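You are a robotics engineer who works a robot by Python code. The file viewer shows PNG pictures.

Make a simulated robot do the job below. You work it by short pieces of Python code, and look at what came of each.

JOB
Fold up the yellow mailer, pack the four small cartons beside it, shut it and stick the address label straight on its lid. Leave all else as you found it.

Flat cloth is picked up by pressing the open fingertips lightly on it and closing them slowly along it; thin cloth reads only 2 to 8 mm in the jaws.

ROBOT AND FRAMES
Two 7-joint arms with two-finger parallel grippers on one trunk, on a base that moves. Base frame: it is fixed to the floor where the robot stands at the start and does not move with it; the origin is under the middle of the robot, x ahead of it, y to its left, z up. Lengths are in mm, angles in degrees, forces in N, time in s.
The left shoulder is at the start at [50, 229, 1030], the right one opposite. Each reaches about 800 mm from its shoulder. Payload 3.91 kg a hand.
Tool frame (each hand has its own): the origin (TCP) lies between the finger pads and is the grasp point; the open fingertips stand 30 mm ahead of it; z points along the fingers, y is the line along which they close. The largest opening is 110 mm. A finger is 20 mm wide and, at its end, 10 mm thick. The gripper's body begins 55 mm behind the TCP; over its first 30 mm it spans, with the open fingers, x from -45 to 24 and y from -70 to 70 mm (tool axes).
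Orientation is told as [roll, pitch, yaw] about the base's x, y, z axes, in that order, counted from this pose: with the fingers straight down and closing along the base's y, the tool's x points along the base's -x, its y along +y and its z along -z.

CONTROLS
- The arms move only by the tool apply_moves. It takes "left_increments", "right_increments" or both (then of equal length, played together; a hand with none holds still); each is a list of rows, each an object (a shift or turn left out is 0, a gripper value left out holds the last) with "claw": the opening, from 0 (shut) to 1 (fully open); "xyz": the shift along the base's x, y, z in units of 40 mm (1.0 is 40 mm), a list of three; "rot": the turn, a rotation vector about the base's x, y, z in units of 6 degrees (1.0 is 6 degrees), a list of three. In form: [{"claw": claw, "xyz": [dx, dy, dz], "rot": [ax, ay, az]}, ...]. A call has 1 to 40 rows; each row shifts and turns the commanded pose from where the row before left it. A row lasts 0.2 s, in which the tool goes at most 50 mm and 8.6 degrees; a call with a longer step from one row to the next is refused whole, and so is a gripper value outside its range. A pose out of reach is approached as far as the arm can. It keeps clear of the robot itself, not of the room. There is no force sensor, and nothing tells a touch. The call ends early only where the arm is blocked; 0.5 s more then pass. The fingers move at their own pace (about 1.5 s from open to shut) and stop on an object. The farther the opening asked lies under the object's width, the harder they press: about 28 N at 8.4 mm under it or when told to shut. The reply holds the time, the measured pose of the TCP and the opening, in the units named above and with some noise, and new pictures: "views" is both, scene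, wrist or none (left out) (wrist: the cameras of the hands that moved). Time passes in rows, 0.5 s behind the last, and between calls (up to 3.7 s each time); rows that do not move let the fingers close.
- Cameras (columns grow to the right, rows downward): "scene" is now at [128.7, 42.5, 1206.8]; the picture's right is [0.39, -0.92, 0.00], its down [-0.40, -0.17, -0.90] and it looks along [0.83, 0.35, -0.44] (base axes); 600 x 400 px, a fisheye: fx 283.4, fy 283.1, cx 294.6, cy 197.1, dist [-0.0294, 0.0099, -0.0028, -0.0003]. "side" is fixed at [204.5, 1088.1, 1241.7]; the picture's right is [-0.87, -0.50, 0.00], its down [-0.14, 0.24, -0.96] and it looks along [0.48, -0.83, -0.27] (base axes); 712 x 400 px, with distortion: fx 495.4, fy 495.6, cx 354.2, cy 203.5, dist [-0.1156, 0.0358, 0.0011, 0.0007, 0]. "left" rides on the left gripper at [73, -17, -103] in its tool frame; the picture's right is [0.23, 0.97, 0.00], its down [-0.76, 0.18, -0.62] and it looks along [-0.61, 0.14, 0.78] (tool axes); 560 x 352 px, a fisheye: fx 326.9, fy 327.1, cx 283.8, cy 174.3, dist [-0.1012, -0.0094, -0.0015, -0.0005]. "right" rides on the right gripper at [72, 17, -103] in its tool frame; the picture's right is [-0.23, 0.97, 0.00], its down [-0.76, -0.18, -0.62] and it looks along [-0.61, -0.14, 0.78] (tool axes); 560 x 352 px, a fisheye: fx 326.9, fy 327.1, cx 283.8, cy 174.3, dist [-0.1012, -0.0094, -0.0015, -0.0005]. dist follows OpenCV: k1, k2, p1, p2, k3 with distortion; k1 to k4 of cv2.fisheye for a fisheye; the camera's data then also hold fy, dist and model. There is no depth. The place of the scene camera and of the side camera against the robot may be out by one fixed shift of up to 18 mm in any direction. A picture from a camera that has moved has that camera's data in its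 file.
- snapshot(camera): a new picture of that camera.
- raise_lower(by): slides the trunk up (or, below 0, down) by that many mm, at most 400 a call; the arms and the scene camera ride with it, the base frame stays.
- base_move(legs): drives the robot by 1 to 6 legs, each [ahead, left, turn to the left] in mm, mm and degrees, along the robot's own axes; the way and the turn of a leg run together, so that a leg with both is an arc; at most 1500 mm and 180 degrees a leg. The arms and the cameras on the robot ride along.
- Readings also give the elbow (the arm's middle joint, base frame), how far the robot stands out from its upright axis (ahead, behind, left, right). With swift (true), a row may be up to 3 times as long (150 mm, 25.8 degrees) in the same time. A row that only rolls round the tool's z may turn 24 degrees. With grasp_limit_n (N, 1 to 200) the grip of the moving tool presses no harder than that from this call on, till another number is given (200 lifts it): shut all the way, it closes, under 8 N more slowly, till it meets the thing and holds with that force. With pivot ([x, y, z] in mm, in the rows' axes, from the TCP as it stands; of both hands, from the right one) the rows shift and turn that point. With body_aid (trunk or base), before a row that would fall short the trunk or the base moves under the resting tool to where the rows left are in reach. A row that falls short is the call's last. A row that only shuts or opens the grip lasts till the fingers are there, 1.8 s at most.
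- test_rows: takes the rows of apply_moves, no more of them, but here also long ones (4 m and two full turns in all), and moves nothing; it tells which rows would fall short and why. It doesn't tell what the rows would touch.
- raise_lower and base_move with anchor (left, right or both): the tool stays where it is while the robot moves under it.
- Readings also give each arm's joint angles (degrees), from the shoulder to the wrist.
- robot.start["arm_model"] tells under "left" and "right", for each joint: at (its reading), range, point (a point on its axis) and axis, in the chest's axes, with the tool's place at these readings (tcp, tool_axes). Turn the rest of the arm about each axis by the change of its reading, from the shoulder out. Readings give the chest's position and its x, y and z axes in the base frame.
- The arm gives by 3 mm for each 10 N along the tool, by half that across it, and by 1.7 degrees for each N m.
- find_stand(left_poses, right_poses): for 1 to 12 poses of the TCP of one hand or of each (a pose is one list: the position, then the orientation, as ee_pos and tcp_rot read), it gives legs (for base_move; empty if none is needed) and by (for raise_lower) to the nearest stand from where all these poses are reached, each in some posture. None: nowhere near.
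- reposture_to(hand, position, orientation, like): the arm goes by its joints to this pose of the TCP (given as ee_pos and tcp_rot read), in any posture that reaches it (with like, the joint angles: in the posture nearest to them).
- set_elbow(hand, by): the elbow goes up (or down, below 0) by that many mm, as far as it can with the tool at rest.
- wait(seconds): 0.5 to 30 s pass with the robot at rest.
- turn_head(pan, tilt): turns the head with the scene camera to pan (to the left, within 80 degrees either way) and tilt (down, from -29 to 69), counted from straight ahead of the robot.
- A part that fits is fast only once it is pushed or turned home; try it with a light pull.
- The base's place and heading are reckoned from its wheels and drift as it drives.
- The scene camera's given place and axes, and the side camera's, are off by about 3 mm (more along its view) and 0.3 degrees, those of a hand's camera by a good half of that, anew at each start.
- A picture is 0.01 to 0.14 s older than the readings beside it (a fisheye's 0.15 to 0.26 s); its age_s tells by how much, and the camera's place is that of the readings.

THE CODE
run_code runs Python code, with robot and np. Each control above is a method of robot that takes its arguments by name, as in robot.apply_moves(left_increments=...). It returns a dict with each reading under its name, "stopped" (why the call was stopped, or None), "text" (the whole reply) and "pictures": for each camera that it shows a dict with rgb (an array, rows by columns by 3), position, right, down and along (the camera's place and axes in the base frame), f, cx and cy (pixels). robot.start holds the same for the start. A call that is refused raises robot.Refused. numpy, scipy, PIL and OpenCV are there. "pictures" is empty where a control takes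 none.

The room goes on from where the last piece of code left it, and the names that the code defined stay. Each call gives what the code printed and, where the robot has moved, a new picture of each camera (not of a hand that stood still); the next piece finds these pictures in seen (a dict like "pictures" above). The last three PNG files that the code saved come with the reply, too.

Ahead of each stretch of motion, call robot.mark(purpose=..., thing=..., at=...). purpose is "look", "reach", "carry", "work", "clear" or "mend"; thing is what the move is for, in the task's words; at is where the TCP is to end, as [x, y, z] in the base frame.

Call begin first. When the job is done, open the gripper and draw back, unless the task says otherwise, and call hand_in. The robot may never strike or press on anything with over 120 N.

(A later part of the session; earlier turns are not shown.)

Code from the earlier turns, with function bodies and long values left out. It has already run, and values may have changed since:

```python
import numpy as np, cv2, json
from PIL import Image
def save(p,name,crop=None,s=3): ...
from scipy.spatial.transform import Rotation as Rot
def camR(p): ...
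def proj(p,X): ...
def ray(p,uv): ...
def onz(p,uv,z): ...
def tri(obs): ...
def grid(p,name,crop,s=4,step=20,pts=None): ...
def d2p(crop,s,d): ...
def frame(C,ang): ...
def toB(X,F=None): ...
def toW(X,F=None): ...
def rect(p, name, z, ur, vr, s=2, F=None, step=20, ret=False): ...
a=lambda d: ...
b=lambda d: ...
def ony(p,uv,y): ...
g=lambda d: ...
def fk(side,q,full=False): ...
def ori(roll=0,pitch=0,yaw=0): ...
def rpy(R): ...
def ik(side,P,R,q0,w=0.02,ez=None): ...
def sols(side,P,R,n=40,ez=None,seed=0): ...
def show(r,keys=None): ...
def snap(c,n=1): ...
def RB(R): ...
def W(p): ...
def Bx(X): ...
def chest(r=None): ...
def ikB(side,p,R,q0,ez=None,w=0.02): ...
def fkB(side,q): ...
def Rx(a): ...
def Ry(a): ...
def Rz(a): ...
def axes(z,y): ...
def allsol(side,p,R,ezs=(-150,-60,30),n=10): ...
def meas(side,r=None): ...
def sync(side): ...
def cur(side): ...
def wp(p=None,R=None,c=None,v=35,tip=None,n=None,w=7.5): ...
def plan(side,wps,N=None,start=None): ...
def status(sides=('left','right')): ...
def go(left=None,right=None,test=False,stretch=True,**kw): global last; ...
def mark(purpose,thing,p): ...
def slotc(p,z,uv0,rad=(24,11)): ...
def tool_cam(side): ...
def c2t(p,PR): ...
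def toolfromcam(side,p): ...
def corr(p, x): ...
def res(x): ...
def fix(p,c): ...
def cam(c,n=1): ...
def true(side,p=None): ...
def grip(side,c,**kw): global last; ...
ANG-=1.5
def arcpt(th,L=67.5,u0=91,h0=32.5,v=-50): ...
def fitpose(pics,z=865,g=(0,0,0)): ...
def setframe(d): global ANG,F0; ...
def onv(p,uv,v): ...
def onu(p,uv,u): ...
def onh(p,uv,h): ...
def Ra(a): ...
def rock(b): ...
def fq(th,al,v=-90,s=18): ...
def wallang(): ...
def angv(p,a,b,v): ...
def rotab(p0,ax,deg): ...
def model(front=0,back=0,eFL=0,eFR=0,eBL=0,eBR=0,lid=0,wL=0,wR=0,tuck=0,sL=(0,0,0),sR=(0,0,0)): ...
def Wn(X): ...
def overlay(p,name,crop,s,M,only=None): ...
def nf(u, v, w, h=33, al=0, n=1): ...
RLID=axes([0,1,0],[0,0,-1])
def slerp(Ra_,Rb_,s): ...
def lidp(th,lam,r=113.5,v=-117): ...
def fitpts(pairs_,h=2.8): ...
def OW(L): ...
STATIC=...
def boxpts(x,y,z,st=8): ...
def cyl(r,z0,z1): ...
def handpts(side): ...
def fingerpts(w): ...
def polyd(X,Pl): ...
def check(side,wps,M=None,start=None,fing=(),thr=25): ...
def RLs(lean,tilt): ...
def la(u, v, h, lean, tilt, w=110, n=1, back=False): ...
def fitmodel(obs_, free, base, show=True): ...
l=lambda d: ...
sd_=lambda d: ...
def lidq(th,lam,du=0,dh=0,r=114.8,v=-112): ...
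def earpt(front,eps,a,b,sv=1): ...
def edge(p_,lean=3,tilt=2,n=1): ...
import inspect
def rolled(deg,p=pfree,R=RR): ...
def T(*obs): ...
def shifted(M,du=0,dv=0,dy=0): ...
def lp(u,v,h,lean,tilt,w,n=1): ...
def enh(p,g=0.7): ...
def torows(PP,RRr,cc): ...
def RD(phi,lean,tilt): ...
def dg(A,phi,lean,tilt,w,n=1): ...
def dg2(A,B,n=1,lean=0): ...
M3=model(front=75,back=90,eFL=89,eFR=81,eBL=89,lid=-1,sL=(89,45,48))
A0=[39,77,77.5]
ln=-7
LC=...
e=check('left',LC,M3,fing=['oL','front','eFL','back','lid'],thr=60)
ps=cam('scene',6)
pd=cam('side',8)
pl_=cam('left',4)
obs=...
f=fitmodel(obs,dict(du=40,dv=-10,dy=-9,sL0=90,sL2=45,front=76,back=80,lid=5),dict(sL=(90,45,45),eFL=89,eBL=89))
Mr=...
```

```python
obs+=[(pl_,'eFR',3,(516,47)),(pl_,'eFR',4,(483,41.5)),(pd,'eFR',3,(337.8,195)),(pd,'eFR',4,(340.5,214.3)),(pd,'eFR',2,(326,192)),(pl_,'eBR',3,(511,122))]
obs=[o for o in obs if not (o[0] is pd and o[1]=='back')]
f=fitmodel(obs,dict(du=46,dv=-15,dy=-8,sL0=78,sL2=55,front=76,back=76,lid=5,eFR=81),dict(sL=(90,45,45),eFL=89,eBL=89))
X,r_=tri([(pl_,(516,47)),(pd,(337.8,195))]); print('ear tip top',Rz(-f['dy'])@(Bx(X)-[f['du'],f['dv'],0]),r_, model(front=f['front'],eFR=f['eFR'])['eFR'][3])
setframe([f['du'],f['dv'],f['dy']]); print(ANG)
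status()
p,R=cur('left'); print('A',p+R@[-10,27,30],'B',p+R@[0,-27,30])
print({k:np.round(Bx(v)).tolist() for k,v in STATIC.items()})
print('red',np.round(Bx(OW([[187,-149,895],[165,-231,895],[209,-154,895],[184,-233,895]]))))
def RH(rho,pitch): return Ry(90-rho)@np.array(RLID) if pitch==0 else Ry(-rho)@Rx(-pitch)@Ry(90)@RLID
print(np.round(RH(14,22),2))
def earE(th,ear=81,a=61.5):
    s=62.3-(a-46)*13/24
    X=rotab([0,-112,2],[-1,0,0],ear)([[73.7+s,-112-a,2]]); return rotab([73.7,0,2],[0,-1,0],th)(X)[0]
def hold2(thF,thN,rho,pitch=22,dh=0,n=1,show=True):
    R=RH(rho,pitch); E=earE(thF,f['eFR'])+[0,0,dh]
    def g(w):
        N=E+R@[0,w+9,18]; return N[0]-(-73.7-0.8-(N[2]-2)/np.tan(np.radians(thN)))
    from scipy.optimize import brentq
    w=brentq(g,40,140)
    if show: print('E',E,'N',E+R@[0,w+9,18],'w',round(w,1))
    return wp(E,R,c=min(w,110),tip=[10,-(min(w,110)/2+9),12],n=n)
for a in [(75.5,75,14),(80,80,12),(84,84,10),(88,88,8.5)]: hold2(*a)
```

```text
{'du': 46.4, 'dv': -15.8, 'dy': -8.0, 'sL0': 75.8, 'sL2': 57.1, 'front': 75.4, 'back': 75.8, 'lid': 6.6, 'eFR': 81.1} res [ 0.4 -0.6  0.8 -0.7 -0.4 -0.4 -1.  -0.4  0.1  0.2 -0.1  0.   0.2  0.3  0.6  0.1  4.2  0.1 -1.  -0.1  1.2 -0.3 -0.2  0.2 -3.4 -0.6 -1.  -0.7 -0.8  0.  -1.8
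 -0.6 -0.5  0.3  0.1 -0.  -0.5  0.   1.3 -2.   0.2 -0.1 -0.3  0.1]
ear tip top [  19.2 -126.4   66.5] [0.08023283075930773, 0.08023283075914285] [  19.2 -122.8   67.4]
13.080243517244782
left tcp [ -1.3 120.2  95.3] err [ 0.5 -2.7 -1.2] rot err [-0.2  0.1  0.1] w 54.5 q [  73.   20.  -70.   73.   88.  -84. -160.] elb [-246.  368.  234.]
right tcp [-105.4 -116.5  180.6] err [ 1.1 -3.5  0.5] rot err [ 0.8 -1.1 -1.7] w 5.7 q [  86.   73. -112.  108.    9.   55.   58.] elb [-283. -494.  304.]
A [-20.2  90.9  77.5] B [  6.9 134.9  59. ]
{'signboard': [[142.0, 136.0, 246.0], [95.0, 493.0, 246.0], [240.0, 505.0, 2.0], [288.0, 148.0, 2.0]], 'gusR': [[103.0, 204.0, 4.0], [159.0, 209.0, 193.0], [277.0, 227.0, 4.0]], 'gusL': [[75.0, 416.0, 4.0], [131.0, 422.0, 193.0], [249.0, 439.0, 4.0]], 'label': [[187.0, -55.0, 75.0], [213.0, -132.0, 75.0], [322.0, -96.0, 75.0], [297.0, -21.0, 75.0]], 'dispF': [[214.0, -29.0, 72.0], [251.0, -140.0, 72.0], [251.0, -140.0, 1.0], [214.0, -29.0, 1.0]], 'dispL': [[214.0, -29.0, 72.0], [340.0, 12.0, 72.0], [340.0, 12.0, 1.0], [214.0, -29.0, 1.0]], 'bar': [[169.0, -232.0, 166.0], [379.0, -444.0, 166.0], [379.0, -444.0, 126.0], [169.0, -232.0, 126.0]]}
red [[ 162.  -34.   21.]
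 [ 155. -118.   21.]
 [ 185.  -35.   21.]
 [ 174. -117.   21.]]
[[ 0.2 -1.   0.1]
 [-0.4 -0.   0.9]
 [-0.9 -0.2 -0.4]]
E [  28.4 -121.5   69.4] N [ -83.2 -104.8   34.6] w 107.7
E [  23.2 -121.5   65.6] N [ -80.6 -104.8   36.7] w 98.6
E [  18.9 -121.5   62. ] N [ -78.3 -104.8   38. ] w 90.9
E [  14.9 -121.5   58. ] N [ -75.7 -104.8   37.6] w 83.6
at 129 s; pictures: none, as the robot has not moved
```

```python
pR,RR=cur('right'); Rg=RH(14,22)
h0=hold2(75.5,75,14,n=2); h3=dict(h0); h3['p']=h0['p']+22*np.array([-.24,0,.97])+[-1.5,0,0]; h3['c']=110; h3['n']=3
RC=[wp([-105,-121,178],slerp(RR,Rg,.15),c=45,n=3),wp([-85,-130,150],slerp(RR,Rg,.6),c=90,n=3),h3,h0,hold2(80,80,12,n=1.5),hold2(84,84,10,n=1.5),hold2(88,88,8.5,n=2)]
M4=model(front=75.5,back=75.5,eFL=85,eFR=81,eBL=85,lid=1,sL=(78,45,55))
e=check('right',RC[:4],M4,fing=['eFR','eBR','wR','lid','back'],thr=50)
M5=model(front=88,back=88,eFL=85,eFR=81,eBL=85,lid=0,sL=(78,45,55))
e2=check('right',RC[4:],M5,start=e,thr=50); print(Bx(e2[0]))
go(right=RC,test=True);
Mn=model(front=88,back=88,eFL=89,eFR=81,eBL=89,lid=0,sL=(88,45,45))
LE=[dg([-19,84,77.5],9,0,15,50,2),dg([-18,77,77],0,2,11,45,2)]
check('left',LE,Mn,thr=50)
go(left=LE,test=True);
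```

```text
E [  28.4 -121.5   69.4] N [ -83.2 -104.8   34.6] w 107.7
E [  23.2 -121.5   65.6] N [ -80.6 -104.8   36.7] w 98.6
E [  18.9 -121.5   62. ] N [ -78.3 -104.8   38. ] w 90.9
E [  14.9 -121.5   58. ] N [ -75.7 -104.8   37.6] w 83.6
right 11 rows {'f:back': (0.9, 11), 'f:eFR': (1.3, 11), 'eBR': (7.6, 11), 'f:eBR': (0.9, 11), 'f:lid': (0.0, 0), 'wR': (5.6, 0), 'f:wR': (0.0, 1), 'iR': (0.7, 11), 'hmin': (1.6, 11), 'f:hmin': (32.2, 11)}
right 5 rows {'eBR': (8.7, 0), 'wR': (11.9, 1), 'iR': (0.3, 5), 'hmin': (0.7, 5), 'f:hmin': (32.2, 0)}
[ -37.4 -128.9   64.1]
16 rows; every row is in reach
left 4 rows {'signboard': (41.2, 0), 'lid': (27.9, 3), 'wL': (25.2, 0), 'tuck': (31.0, 4), 'hmin': (118.6, 0), 'f:hmin': (54.1, 0)}
4 rows; every row is in reach
at 129 s; pictures: scene, side
```

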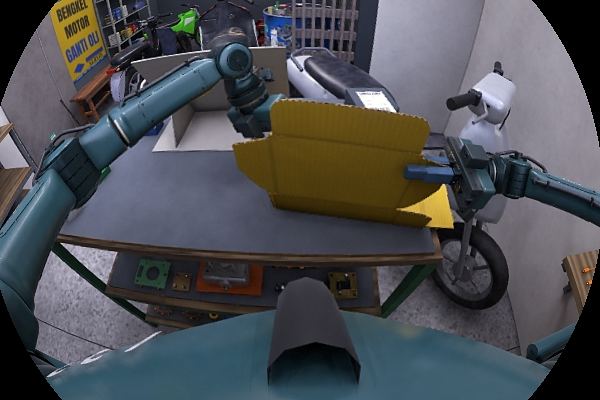

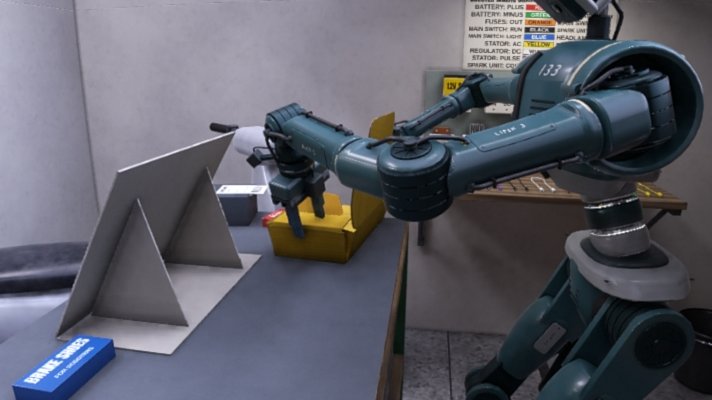

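```python
PT=27
def hold2(thF,thN,rho,pitch=PT,dh=0,n=1,show=True,zc=14):
    R=RH(rho,pitch); E=earE(thF,f['eFR'])+[0,-1,dh]
    def g(w):
        N=E+R@[0,w+9,30-zc]; return N[0]-(-73.7-0.8-(N[2]-2)/np.tan(np.radians(thN)))
    from scipy.optimize import brentq
    w=brentq(g,40,140)
    if show: print('E',E,'N',E+R@[0,w+9,30-zc],'w',round(w,1))
    return wp(E,R,c=min(w,110),tip=[10,-(min(w,110)/2+9),zc],n=n)
Rg=RH(14,PT)
h0=hold2(75.5,75,14,n=2); h3=dict(h0); h3['p']=h0['p']+22*np.array([-.24,0,.97])+[-1.5,-3,0]; h3['c']=110; h3['n']=3
RC=[wp([-105,-123,178],slerp(RR,Rg,.15),c=45,n=3),wp([-85,-138,150],slerp(RR,Rg,.6),c=90,n=3),h3,h0,hold2(80,80,12,n=1.5),hold2(84,84,10,n=1.5),hold2(88,88,8.5,n=2)]
e=check('right',RC[:4],M4,fing=['eFR','eBR','wR','lid','back'],thr=50)
e2=check('right',RC[4:],M5,start=e,thr=50); print(Bx(e2[0]))
PP,RRr,cc=plan('right',RC); nrm=np.array([.968,0,.25])
for P_,R_,c in zip(PP,RRr,cc):
    d=lambda t:round(float((Bx(P_+R_@np.array(t,float))-[-73.7,0,2])@nrm),1)
    print(round(c),'near pad',[d([x,c/2,z]) for x in(-10,10) for z in(30,-50)],'far pad',min(d([x,-c/2,z]) for x in(-10,10) for z in(30,-50)))
go(right=RC,test=True);
```

```text
E [  28.4 -122.5   69.4] N [ -83.1 -108.3   34.1] w 107.7
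E [  23.2 -122.5   65.6] N [ -80.5 -108.3   36.2] w 98.6
E [  18.9 -122.5   62. ] N [ -78.2 -108.3   37.5] w 90.9
E [  14.9 -122.5   58. ] N [ -75.7 -108.3   37.1] w 83.7
right 11 rows {'f:back': (0.9, 11), 'f:eFR': (0.1, 11), 'eBR': (13.0, 11), 'f:eBR': (0.9, 11), 'f:lid': (0.0, 0), 'wR': (5.6, 0), 'f:wR': (0.0, 1), 'iR': (11.4, 11), 'hmin': (13.6, 11), 'f:hmin': (31.7, 11)}
right 5 rows {'eBR': (14.2, 0), 'wR': (5.8, 0), 'iR': (10.8, 5), 'hmin': (13.0, 5), 'f:hmin': (31.7, 0)}
[ -37.7 -130.4   65.6]
0 near pad [10.3, 22.8, 5.7, 18.2] far pad 5.7
15 near pad [2.9, 15.0, -1.6, 10.6] far pad 12.9
30 near pad [-4.0, 7.8, -8.2, 3.6] far pad 20.9
45 near pad [-10.4, 0.9, -14.3, -3.0] far pad 29.3
60 near pad [-15.5, -5.6, -18.6, -8.8] far pad 40.1
75 near pad [-18.4, -10.2, -20.9, -12.7] far pad 53.1
90 near pad [-20.1, -13.8, -21.9, -15.5] far pad 67.5
97 near pad [-14.2, -9.8, -15.4, -11.0] far pad 80.9
103 near pad [-6.5, -4.1, -7.2, -4.7] far pad 96.0
110 near pad [-3.3, -3.0, -3.5, -3.1] far pad 106.5
109 near pad [-1.7, -1.4, -1.8, -1.5] far pad 107.0
108 near pad [-0.9, -0.6, -1.1, -0.8] far pad 106.6
102 near pad [1.5, 2.7, 0.9, 2.1] far pad 102.5
96 near pad [3.7, 5.7, 2.8, 4.8] far pad 98.6
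91 near pad [5.9, 8.7, 4.5, 7.3] far pad 95.1
87 near pad [7.3, 10.6, 5.7, 9.0] far pad 92.6
84 near pad [8.7, 12.5, 6.8, 10.6] far pad 90.0
16 rows; every row is in reach
at 129 s; pictures: scene, side
```

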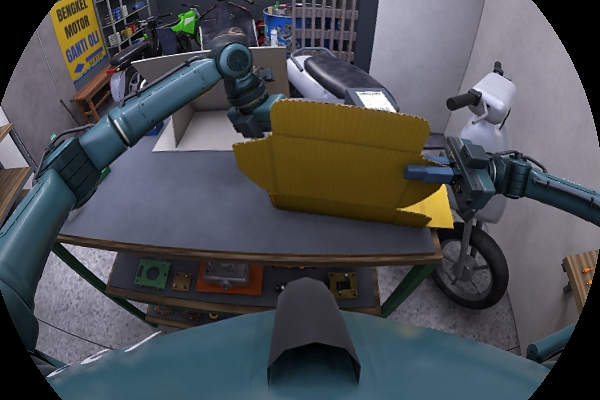

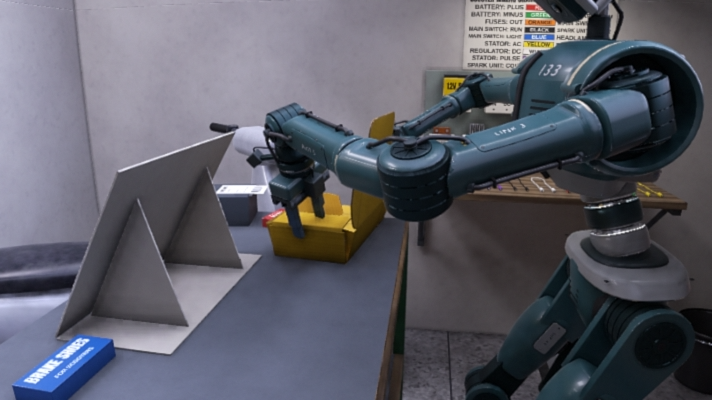

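```python
mark('mend','front and back walls of the yellow mailer',Bx(e2[0]))
go(right=RC); status(['left'])
ps=cam('scene',4); pd=cam('side',6); pl_=cam('left',3); pr=cam('right',3)
Mr=model(front=88,back=88,eFL=85,eFR=81,eBL=85,lid=0,sL=(78,45,55))
overlay(enh(pd),'a.png',(255,170,400,275),8,Mr); overlay(enh(pr),'b.png',(0,0,560,352),2,Mr);overlay(pl_,'c.png',(0,0,560,352),2,Mr)
```

```text
t 132.5 16 rows
right tcp [ -36.7 -133.    65.7] err [ 1.  -2.5  0.1] rot err [ 0.4 -0.4 -0.3] w 83.9 q [  86.   66. -117.   99.  -12.   36.   65.] elb [-248. -469.  302.]
left tcp [ -0.4 122.1  94. ] err [ 1.4 -0.8 -2.5] rot err [0.2 0.1 0.3] w 54.4 q [  72.   20.  -70.   73.   87.  -84. -160.] elb [-241.  367.  233.]
at 132 s; pictures: scene, right, side, a.png, b.png, c.png
```

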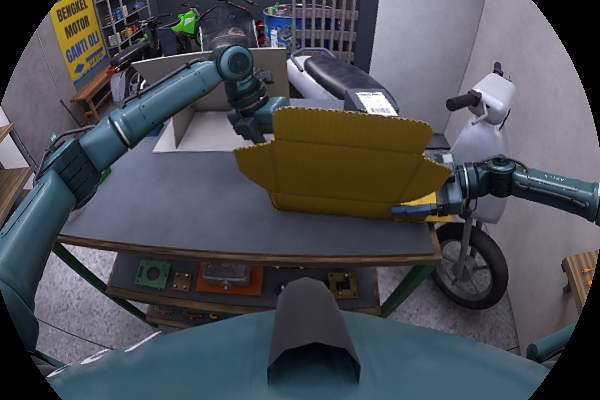

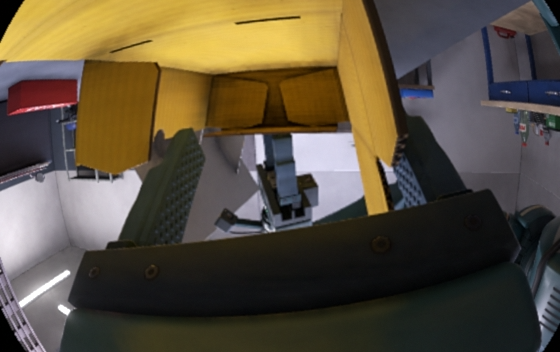

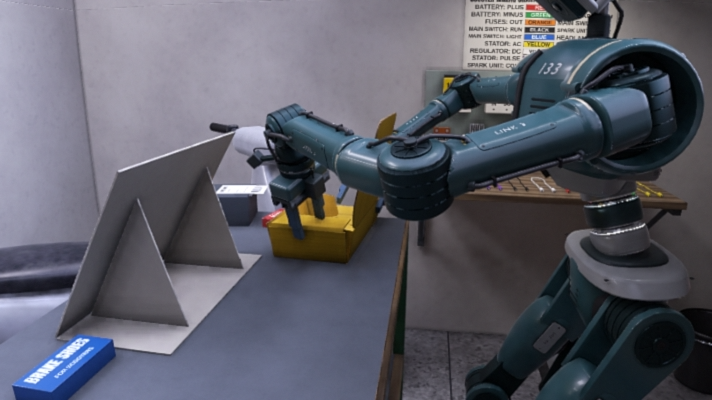

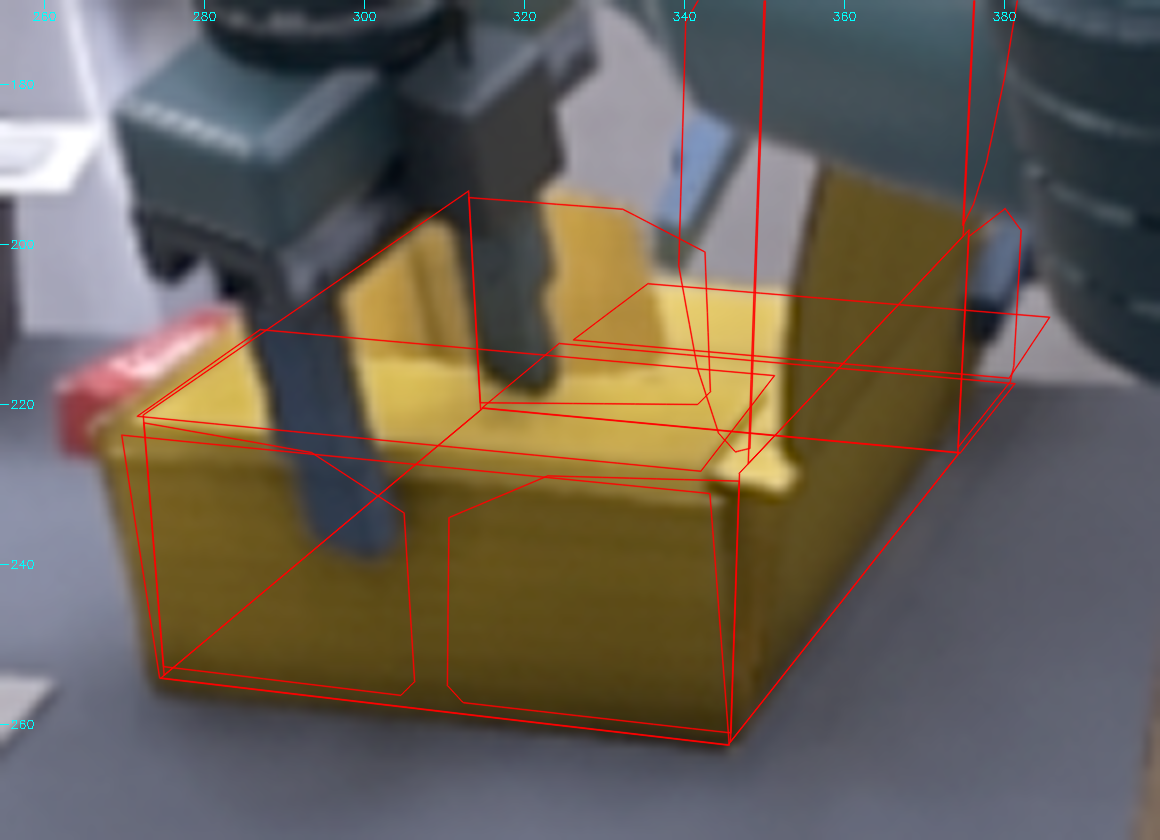

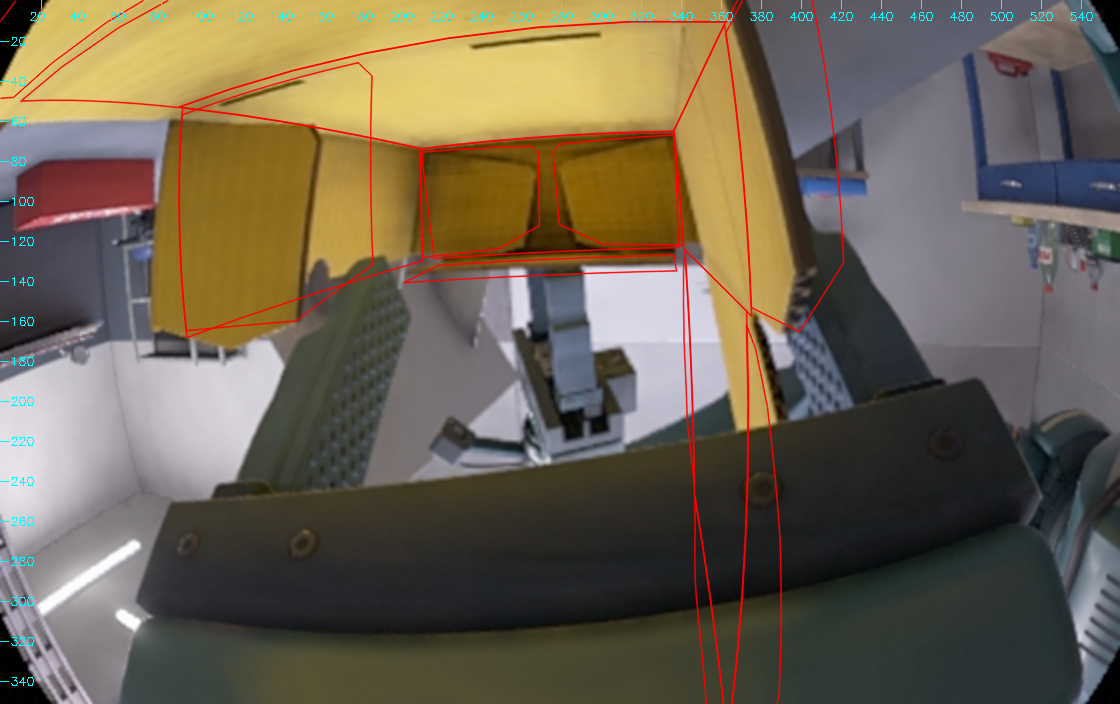

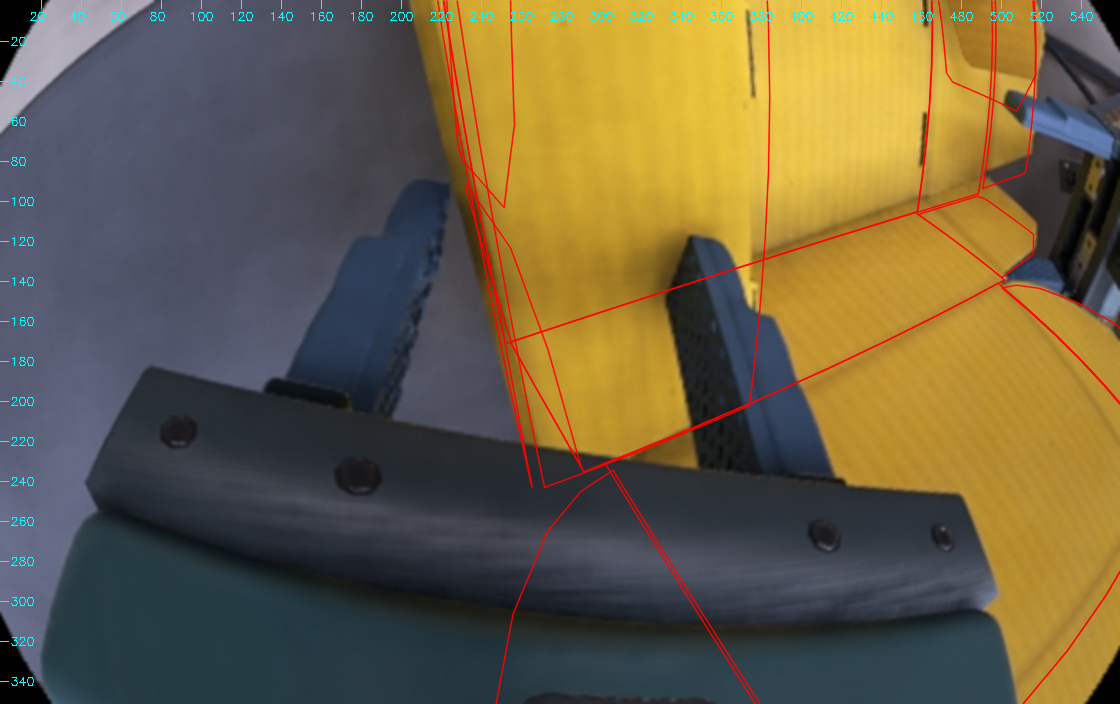

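```python
pr0=cam('right',6)
p,R=cur('left')
mark('work','left side wall of the yellow mailer',p+[0,0,-9])
go(left=[wp(p+[0,0,-9],R,n=3)])
pr1=cam('right',6); true('left')
a=cv2.resize(enh(pr0,.6)['rgb'][50:150,190:370],None,fx=6,fy=6,interpolation=cv2.INTER_CUBIC); b=cv2.resize(enh(pr1,.6)['rgb'][50:150,190:370],None,fx=6,fy=6,interpolation=cv2.INTER_CUBIC)
Image.fromarray(np.vstack([a,b])).save('a.png')
```

```text
t 133.3 3 rows
left tcp [ -1.4 119.9  90.1] err [ 0.4 -3.   2.6] rot err [-0.7  0.1  0.2] w 55.6 q [  72.   20.  -70.   73.   88.  -83. -160.] elb [-245.  366.  232.]
left cam-derived tcp [  0.8 119.3  92.1] err [ 2.6 -3.6  4.6] rot [-0.6 -0.1  0.2]
at 133 s; pictures: scene, side, a.png
```

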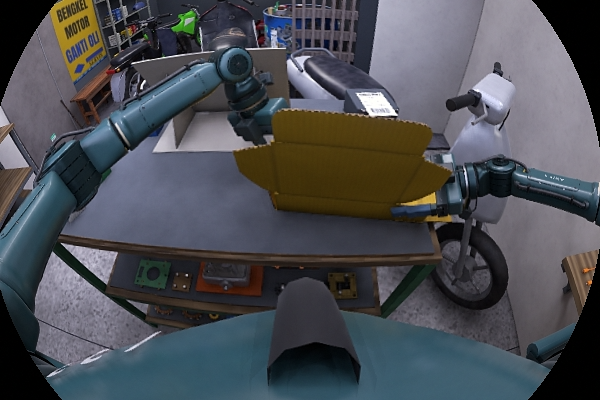

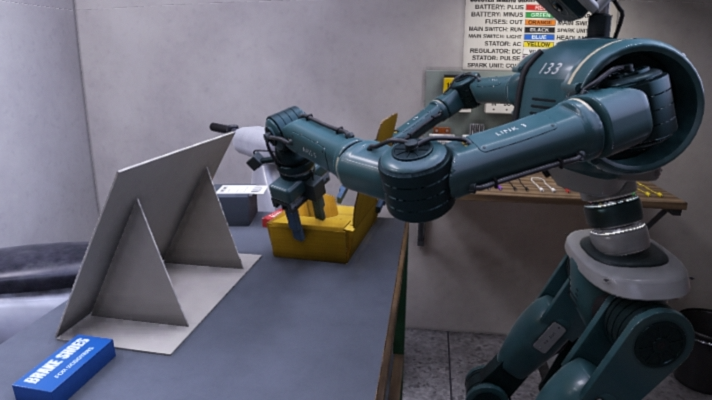

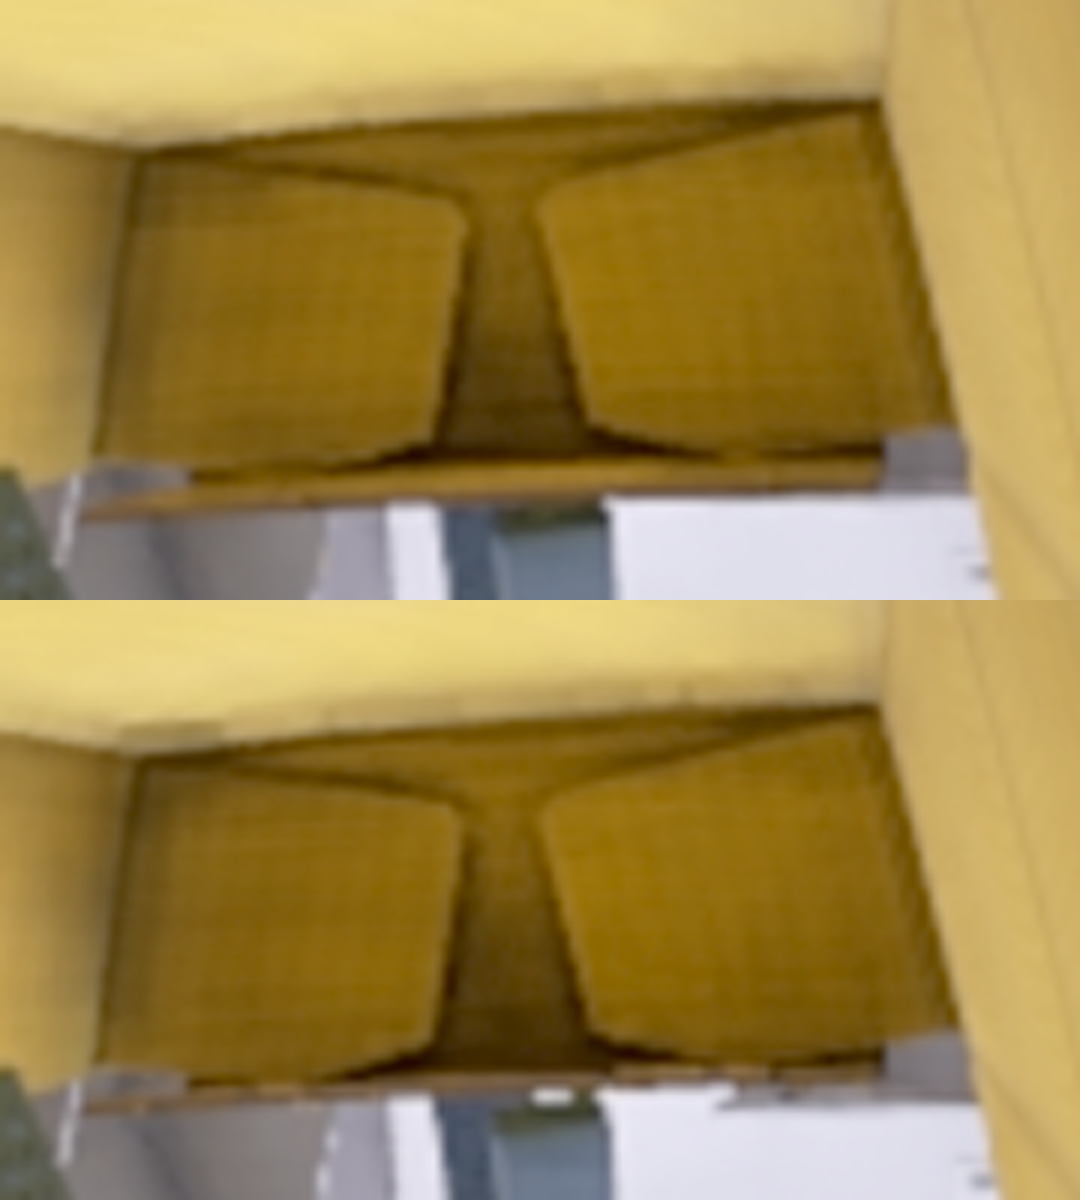

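```python
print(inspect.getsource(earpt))
import linecache
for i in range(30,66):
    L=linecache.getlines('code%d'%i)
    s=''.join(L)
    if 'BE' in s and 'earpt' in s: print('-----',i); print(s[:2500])
ps=cam('scene',4); pd=cam('side',6); pl_=cam('left',3); pr=cam('right',4)
grid(enh(pr),'a.png',(60,0,440,200),3,20); grid(enh(ps),'b.png',(220,90,470,245),5,10)
```

```text
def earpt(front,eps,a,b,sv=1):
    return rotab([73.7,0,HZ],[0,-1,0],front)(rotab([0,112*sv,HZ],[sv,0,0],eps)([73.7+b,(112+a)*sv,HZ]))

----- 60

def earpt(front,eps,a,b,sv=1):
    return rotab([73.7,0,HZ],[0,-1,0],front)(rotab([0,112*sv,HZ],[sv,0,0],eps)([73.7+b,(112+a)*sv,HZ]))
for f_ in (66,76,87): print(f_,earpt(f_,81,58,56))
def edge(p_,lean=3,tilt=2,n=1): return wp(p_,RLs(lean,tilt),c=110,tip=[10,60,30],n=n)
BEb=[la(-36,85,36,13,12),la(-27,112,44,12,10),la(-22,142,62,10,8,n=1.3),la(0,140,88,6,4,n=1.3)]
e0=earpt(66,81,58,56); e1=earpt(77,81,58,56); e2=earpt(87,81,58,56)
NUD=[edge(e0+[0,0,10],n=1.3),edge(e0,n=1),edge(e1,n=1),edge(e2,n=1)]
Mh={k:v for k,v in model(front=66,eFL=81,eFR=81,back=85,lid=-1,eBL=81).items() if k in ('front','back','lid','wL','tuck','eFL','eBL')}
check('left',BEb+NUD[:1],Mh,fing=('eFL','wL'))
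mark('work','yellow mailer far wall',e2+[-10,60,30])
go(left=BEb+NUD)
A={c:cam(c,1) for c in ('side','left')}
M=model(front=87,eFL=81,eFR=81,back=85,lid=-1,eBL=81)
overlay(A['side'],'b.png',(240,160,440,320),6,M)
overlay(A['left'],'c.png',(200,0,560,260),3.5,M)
at 133 s; pictures: a.png, b.png
```

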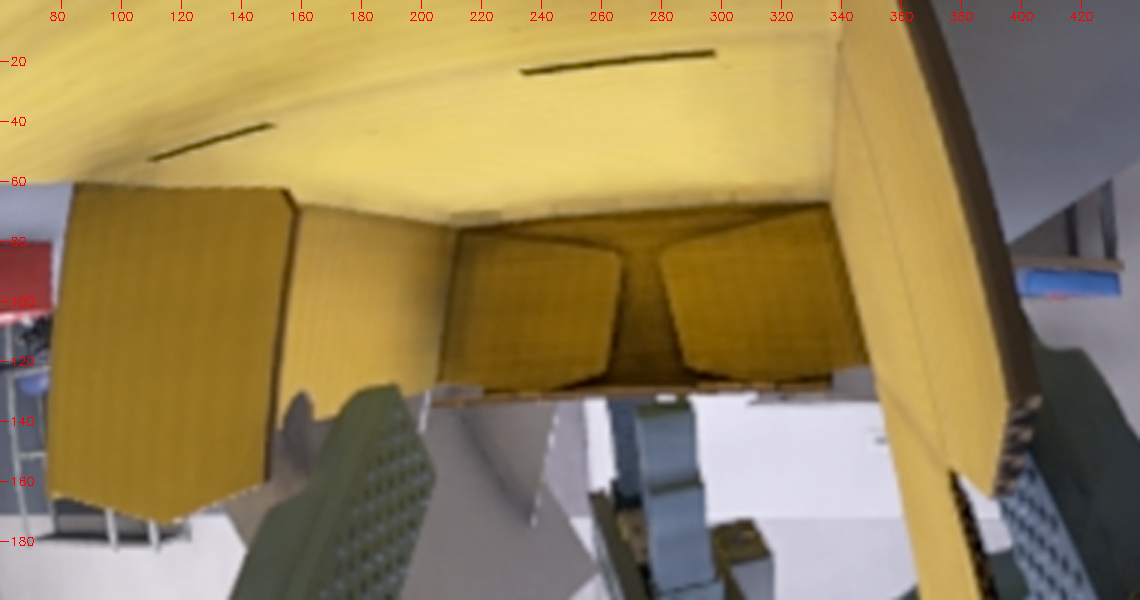

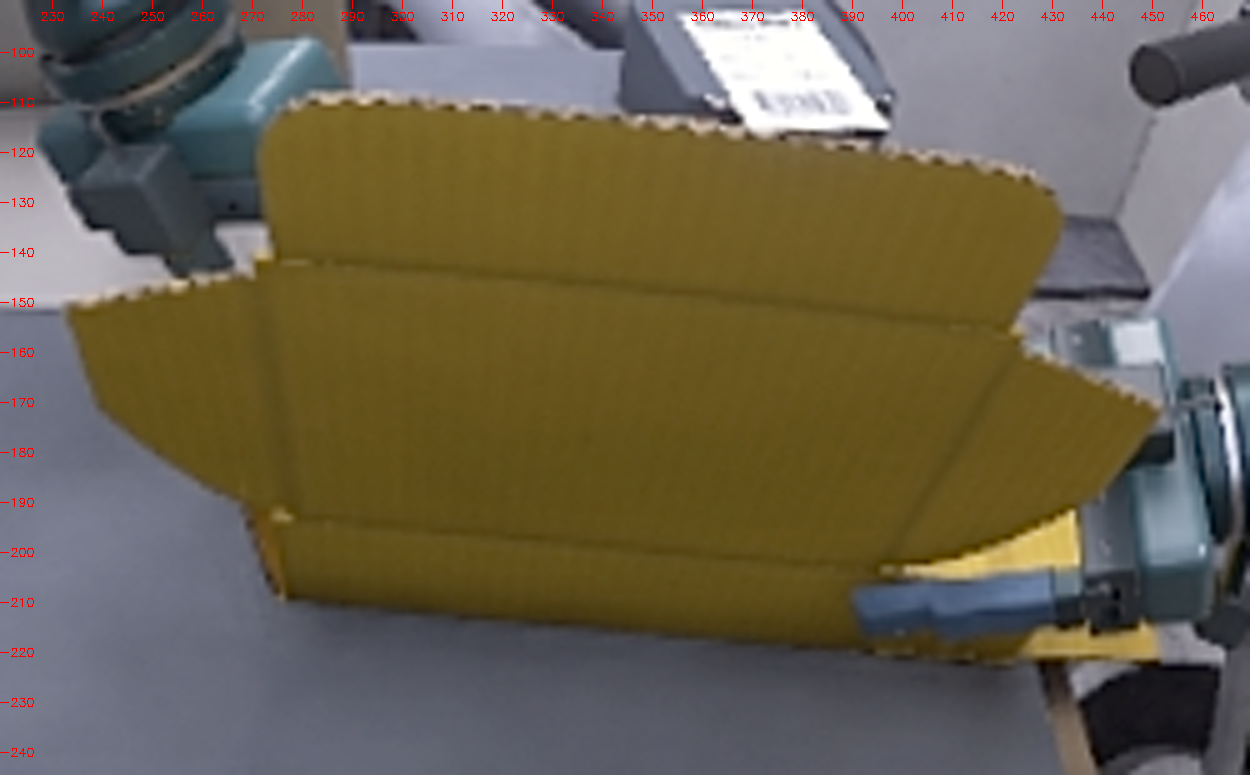

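```python
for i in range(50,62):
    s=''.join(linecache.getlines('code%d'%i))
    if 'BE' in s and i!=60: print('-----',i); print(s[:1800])
obs=[(pr,None,(-39.06,-108.96,3),(265.5,19.5)),(pr,None,(39.06,-108.96,3),(130,46.5)),(pr,'base',2,(212,75.3)),(pr,'base',3,(336,67.5)),(pr,'eFR',0,(85,61)),(pr,'eFR',1,(75.5,164.5)),(pr,'eFR',2,(116,174)),(pr,'eFR',3,(149,160)),(pr,'eFR',4,(158.5,69)),
(pr,'eBL',3,(287.5,121.5)),(pr,'eFL',3,(262.5,122.5)),(pr,'eBL',1,(348.5,121)),(pr,'eBR',3,(400,132)),
(ps,'back',3,(276.5,209.3)),(ps,'back',2,(273,192.7)),(ps,'back',1,(395.5,203.5)),(ps,'lid',2,(270.5,140.5)),(ps,'lid',1,(424.5,155.8)),(ps,'iR',3,(452,221.5)),
(pd,'oL',1,(274,255.5)),(pd,'oL',0,(345.3,263.3))]
f=fitmodel(obs,dict(du=5,dv=0,dy=2,front=76,back=78,lid=0,eFR=81,eBR=0),dict(sL=(77,45,55),eFL=82,eBL=82))
Mr=shifted(model(front=f['front'],back=f['back'],eFL=82,eFR=f['eFR'],eBR=f['eBR'],eBL=82,lid=f['lid'],sL=(76,45,62)),f['du'],f['dv'],f['dy'])
overlay(enh(pd),'a.png',(255,170,400,275),8,Mr); overlay(enh(pr),'b.png',(0,0,560,352),2,Mr)
```

```text
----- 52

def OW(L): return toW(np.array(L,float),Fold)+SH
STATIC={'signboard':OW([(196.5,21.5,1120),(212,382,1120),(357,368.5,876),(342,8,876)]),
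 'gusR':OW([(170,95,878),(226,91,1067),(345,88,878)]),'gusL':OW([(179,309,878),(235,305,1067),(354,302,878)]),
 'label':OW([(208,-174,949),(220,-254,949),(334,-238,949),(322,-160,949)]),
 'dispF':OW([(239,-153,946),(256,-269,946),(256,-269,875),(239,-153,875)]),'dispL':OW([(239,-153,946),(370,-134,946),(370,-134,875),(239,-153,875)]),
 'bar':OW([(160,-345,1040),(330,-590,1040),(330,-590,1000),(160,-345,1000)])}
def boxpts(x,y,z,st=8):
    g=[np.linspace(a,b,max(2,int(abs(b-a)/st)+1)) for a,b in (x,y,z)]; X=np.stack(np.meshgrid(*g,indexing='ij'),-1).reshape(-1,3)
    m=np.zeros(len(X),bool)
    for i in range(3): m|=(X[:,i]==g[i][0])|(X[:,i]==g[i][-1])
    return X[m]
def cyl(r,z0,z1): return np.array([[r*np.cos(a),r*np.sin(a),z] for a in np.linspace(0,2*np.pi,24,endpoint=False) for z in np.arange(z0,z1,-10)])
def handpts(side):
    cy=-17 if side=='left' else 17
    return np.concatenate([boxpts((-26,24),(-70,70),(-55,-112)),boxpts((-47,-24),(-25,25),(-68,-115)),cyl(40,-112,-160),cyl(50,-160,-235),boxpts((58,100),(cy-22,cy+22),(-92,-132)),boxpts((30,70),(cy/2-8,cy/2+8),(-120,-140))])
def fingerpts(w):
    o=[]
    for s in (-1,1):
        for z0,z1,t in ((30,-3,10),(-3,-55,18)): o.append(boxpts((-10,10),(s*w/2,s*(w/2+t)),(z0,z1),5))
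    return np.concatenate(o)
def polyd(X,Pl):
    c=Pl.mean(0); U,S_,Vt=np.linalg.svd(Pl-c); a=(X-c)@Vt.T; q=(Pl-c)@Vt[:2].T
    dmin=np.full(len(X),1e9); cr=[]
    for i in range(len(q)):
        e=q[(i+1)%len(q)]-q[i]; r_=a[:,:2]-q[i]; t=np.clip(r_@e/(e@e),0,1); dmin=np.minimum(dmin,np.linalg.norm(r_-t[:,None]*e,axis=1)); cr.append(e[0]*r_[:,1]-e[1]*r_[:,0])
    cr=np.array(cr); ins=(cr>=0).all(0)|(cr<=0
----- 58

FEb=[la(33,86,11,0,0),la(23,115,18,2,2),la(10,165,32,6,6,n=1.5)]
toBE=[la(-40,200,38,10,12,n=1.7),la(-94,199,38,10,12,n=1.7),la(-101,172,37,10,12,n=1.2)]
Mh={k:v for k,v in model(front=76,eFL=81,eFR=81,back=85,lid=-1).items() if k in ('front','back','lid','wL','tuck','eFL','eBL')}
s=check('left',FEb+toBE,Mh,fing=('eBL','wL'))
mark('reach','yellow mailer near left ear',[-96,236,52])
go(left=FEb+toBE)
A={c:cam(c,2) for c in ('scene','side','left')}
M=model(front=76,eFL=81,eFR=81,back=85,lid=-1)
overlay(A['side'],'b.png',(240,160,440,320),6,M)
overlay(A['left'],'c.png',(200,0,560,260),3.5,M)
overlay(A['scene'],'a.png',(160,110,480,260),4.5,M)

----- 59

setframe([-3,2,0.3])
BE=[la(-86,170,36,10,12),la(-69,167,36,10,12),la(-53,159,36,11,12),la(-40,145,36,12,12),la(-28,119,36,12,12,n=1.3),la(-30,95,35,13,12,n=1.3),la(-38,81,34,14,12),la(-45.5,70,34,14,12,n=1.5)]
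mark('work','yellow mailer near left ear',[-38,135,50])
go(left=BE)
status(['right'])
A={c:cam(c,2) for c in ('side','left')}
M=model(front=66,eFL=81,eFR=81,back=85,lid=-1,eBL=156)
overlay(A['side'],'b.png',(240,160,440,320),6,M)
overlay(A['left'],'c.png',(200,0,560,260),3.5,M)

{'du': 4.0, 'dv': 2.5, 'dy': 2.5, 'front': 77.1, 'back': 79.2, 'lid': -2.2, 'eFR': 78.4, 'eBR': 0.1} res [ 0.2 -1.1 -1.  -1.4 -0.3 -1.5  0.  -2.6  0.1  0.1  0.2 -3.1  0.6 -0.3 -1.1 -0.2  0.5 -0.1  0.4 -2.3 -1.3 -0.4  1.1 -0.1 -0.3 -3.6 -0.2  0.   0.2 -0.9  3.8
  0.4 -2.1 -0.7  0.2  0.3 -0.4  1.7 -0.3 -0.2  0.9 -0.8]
at 133 s; pictures: a.png, b.png
```

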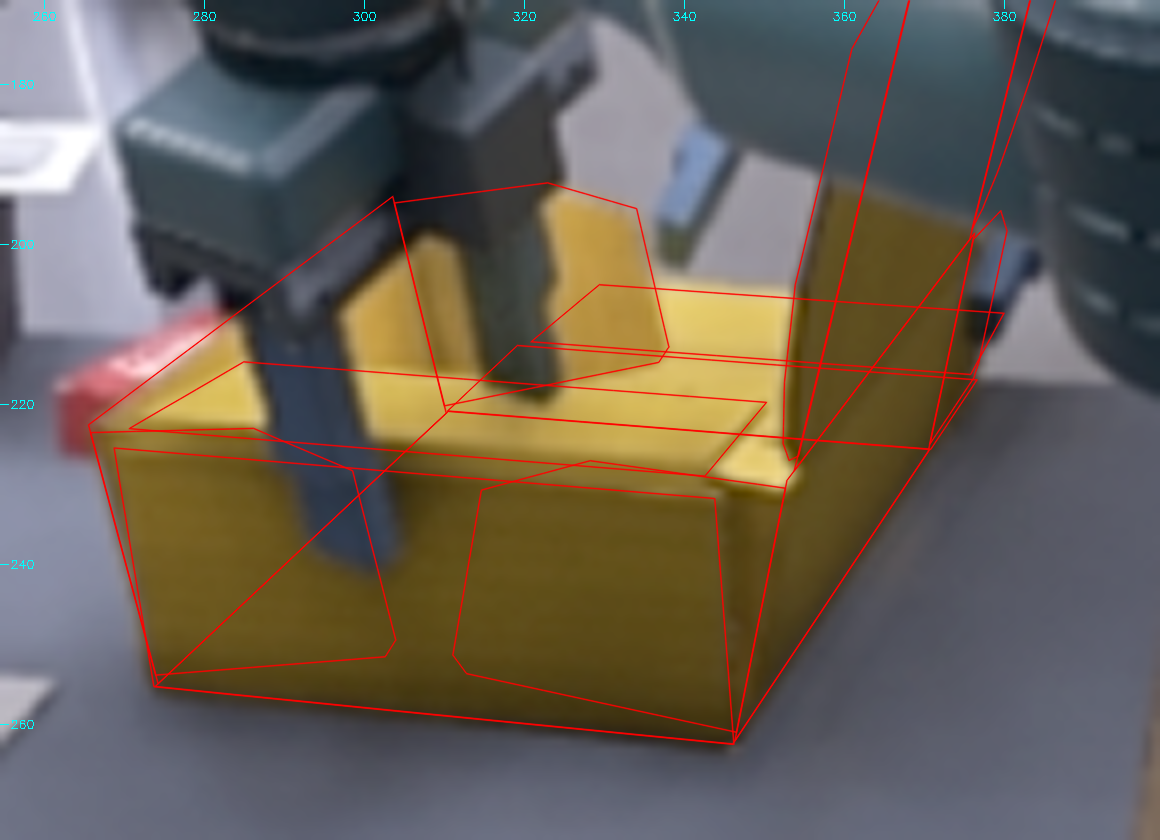

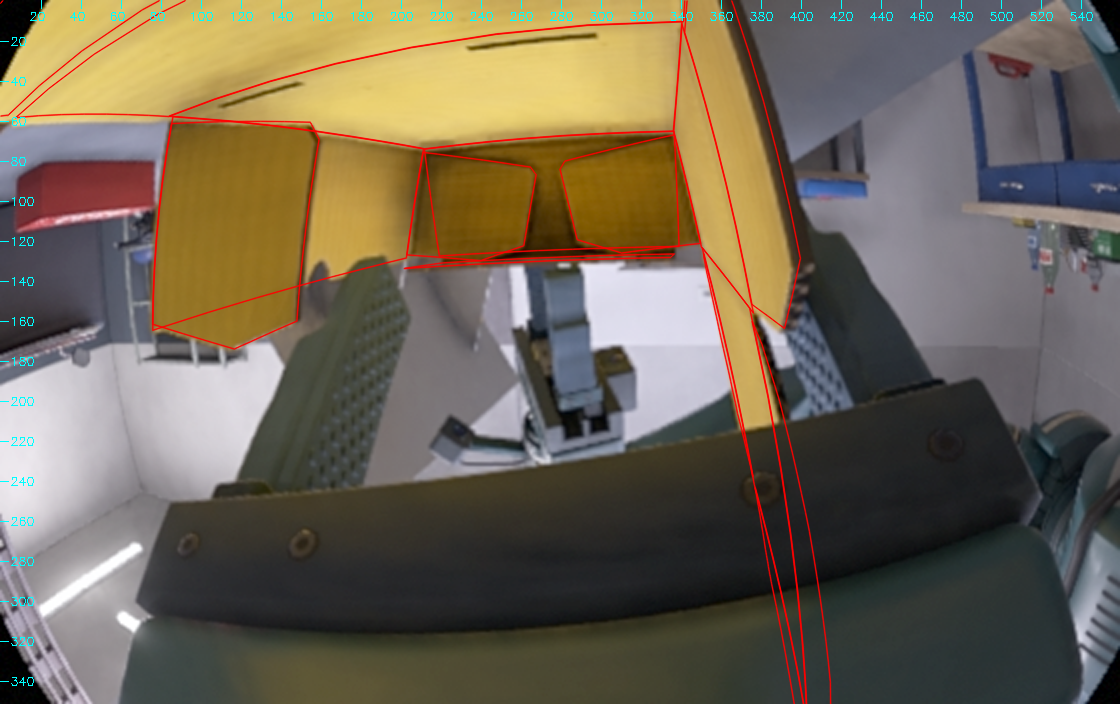

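```python
setframe([f['du'],f['dv'],f['dy']]); print(ANG)
def RRs(lean,tilt): return Ry(lean)@Rx(tilt)@ori(0,0,180)     # right hand, jaws along v, camera ahead
def ra(u,v,h,lean,tilt,w=110,n=1,back=False): return wp([u,v,h],RRs(lean,tilt),c=w,tip=[0,-(w/2+(10 if back else 5)),30],n=n)
pR,RR=cur('right'); print(pR)
Rs_=RRs(10,12); print('turn',np.degrees(Rot.from_matrix(Rs_@RR.T).magnitude()))
toBR=[wp(pR+[-9,-6,3],RR,c=98,n=1.5),wp([-62,-195,100],slerp(RR,Rs_,.2),c=110,n=3),wp([-85,-250,110],slerp(RR,Rs_,.6),n=6),ra(-103,-192,55,10,12,n=6),ra(-103,-173,37,10,12,n=1.5)]
BR=[ra(-90,-170,36,10,12),ra(-73,-167,36,10,12),ra(-57,-159,36,11,12),ra(-44,-145,36,12,12),ra(-32,-119,36,12,12,n=1.3),ra(-34,-95,35,13,12,n=1.3),ra(-42,-81,34,14,12),ra(-49.5,-70,34,14,12,n=1.5)]
M6=model(front=76.5,back=79,eFL=82,eFR=79,eBL=82,lid=-2,sL=(77,45,60))
e=check('right',toBR,M6,fing=['eFR','eBR','wR','lid','back','iR','oR'],thr=50)
e2=check('right',BR,{k:v for k,v in M6.items() if k!='eBR'},start=e,fing=['eFR','wR','lid','back','iR','oR'],thr=50)
go(right=toBR+BR,test=True);
PP,RRr,cc=plan('right',toBR)
print([round(float(np.degrees(Rot.from_matrix(RRr[i+1]@RRr[i].T).magnitude())),1) for i in range(len(PP)-1)])
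print([round(float(min(polyd(Bx(P_+fingerpts(c)@R_.T),M6[k]).min() for k in('eBR','wR','eFR'))),1) for P_,R_,c in zip(PP,RRr,cc)])
```

```text
15.580243517244782
[ -47.4 -131.    65.6]
turn 93.27245053967494
right 18 rows {'f:back': (2.8, 0), 'f:eFR': (9.8, 0), 'eBR': (15.4, 0), 'f:eBR': (3.1, 0), 'f:lid': (9.7, 0), 'wR': (12.5, 1), 'f:wR': (10.4, 0), 'f:oR': (37.0, 0), 'iR': (13.3, 0), 'f:iR': (40.4, 18), 'hmin': (13.0, 0), 'f:hmin': (9.7, 18)}
right 10 rows {'f:back': (20.3, 10), 'eFR': (40.9, 8), 'f:eFR': (31.6, 6), 'lid': (33.1, 10), 'f:lid': (34.5, 10), 'wR': (15.9, 1), 'f:wR': (16.6, 0), 'f:oR': (6.1, 10), 'f:iR': (4.1, 10), 'hmin': (82.6, 9), 'f:hmin': (6.4, 10)}
28 rows; every row is in reach
[0.0, 3.1, 6.2, 6.2, 6.2, 6.2, 6.2, 6.2, 6.2, 6.2, 6.2, 6.2, 6.2, 6.2, 6.2, 6.2, 3.1, 0.0]
[3.1, 11.6, 11.6, 19.7, 25.7, 34.7, 47.6, 62.2, 57.1, 51.9, 47.3, 41.4, 37.0, 36.1, 32.5, 21.4, 12.4, 10.7, 5.3]
at 133 s; pictures: scene, side
```

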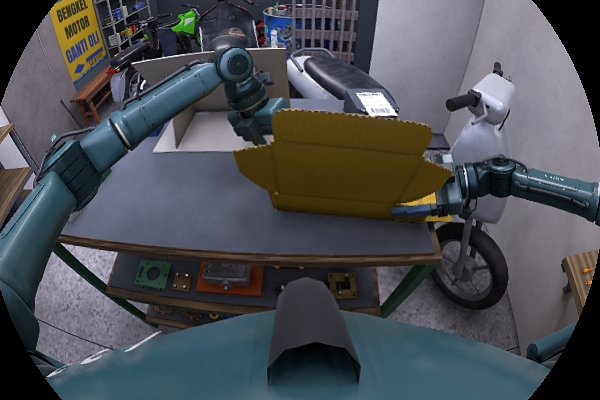

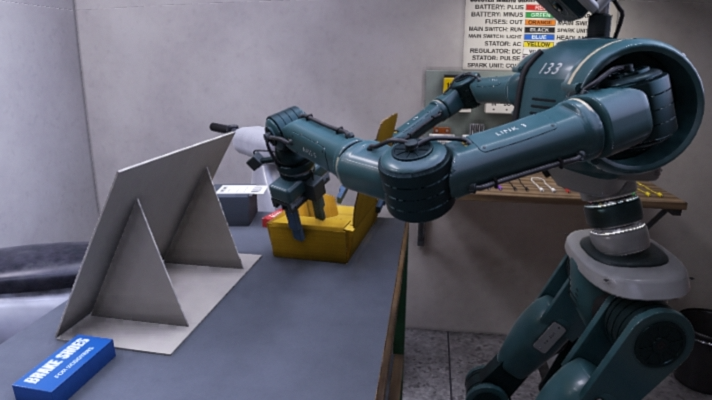

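```python
BR=[ra(-90,-170,37,10,12),ra(-73,-167,37,10,12),ra(-57,-159,37,11,12),ra(-44,-145,37,12,12),ra(-32,-119,37,12,12,n=1.3),ra(-34,-95,37,13,12,n=1.3),ra(-42,-81,36,14,12),ra(-49.5,-70,36,14,12,n=1.5)]
toBR[2]['n']=5; toBR[3]['n']=5
mark('reach','yellow mailer near right ear',Bx(e[0]))
go(right=toBR)
mark('work','yellow mailer near right ear',[-38,-210,55])
go(right=BR[:4]); status(['left'])
ps=cam('scene',3); pd=cam('side',4); pr=cam('right',3)
Mr=model(front=76.5,back=79,eFL=82,eFR=79,eBL=82,eBR=62,lid=-2,sL=(77,45,60))
overlay(enh(pd),'a.png',(255,170,400,275),8,Mr); overlay(pr,'b.png',(0,0,560,352),2,Mr)
```

```text
t 137.7 16 rows
right tcp [ -96.9 -239.3   54.4] err [ 3.2 -1.4  0.8] rot err [0.2 0.3 0.3] w 109.6 q [ 105.   67. -124.  106.  -72.   68.   39.] elb [-277. -464.  345.]
t 138.9 4 rows
right tcp [ -41.3 -211.5   53.1] err [-0.8 -1.6 -0.4] rot err [0.5 0.3 0.5] w 109.4 q [ 100.   54. -120.   91.  -65.   70.   35.] elb [-224. -420.  339.]
left tcp [  0.8 117.5  88. ] err [ 1.3 -3.1  0.5] rot err [-0.5  0.2  0.3] w 55.3 q [  72.   20.  -70.   73.   88.  -83. -160.] elb [-232.  374.  227.]
at 139 s; pictures: scene, right, side, a.png, b.png
```

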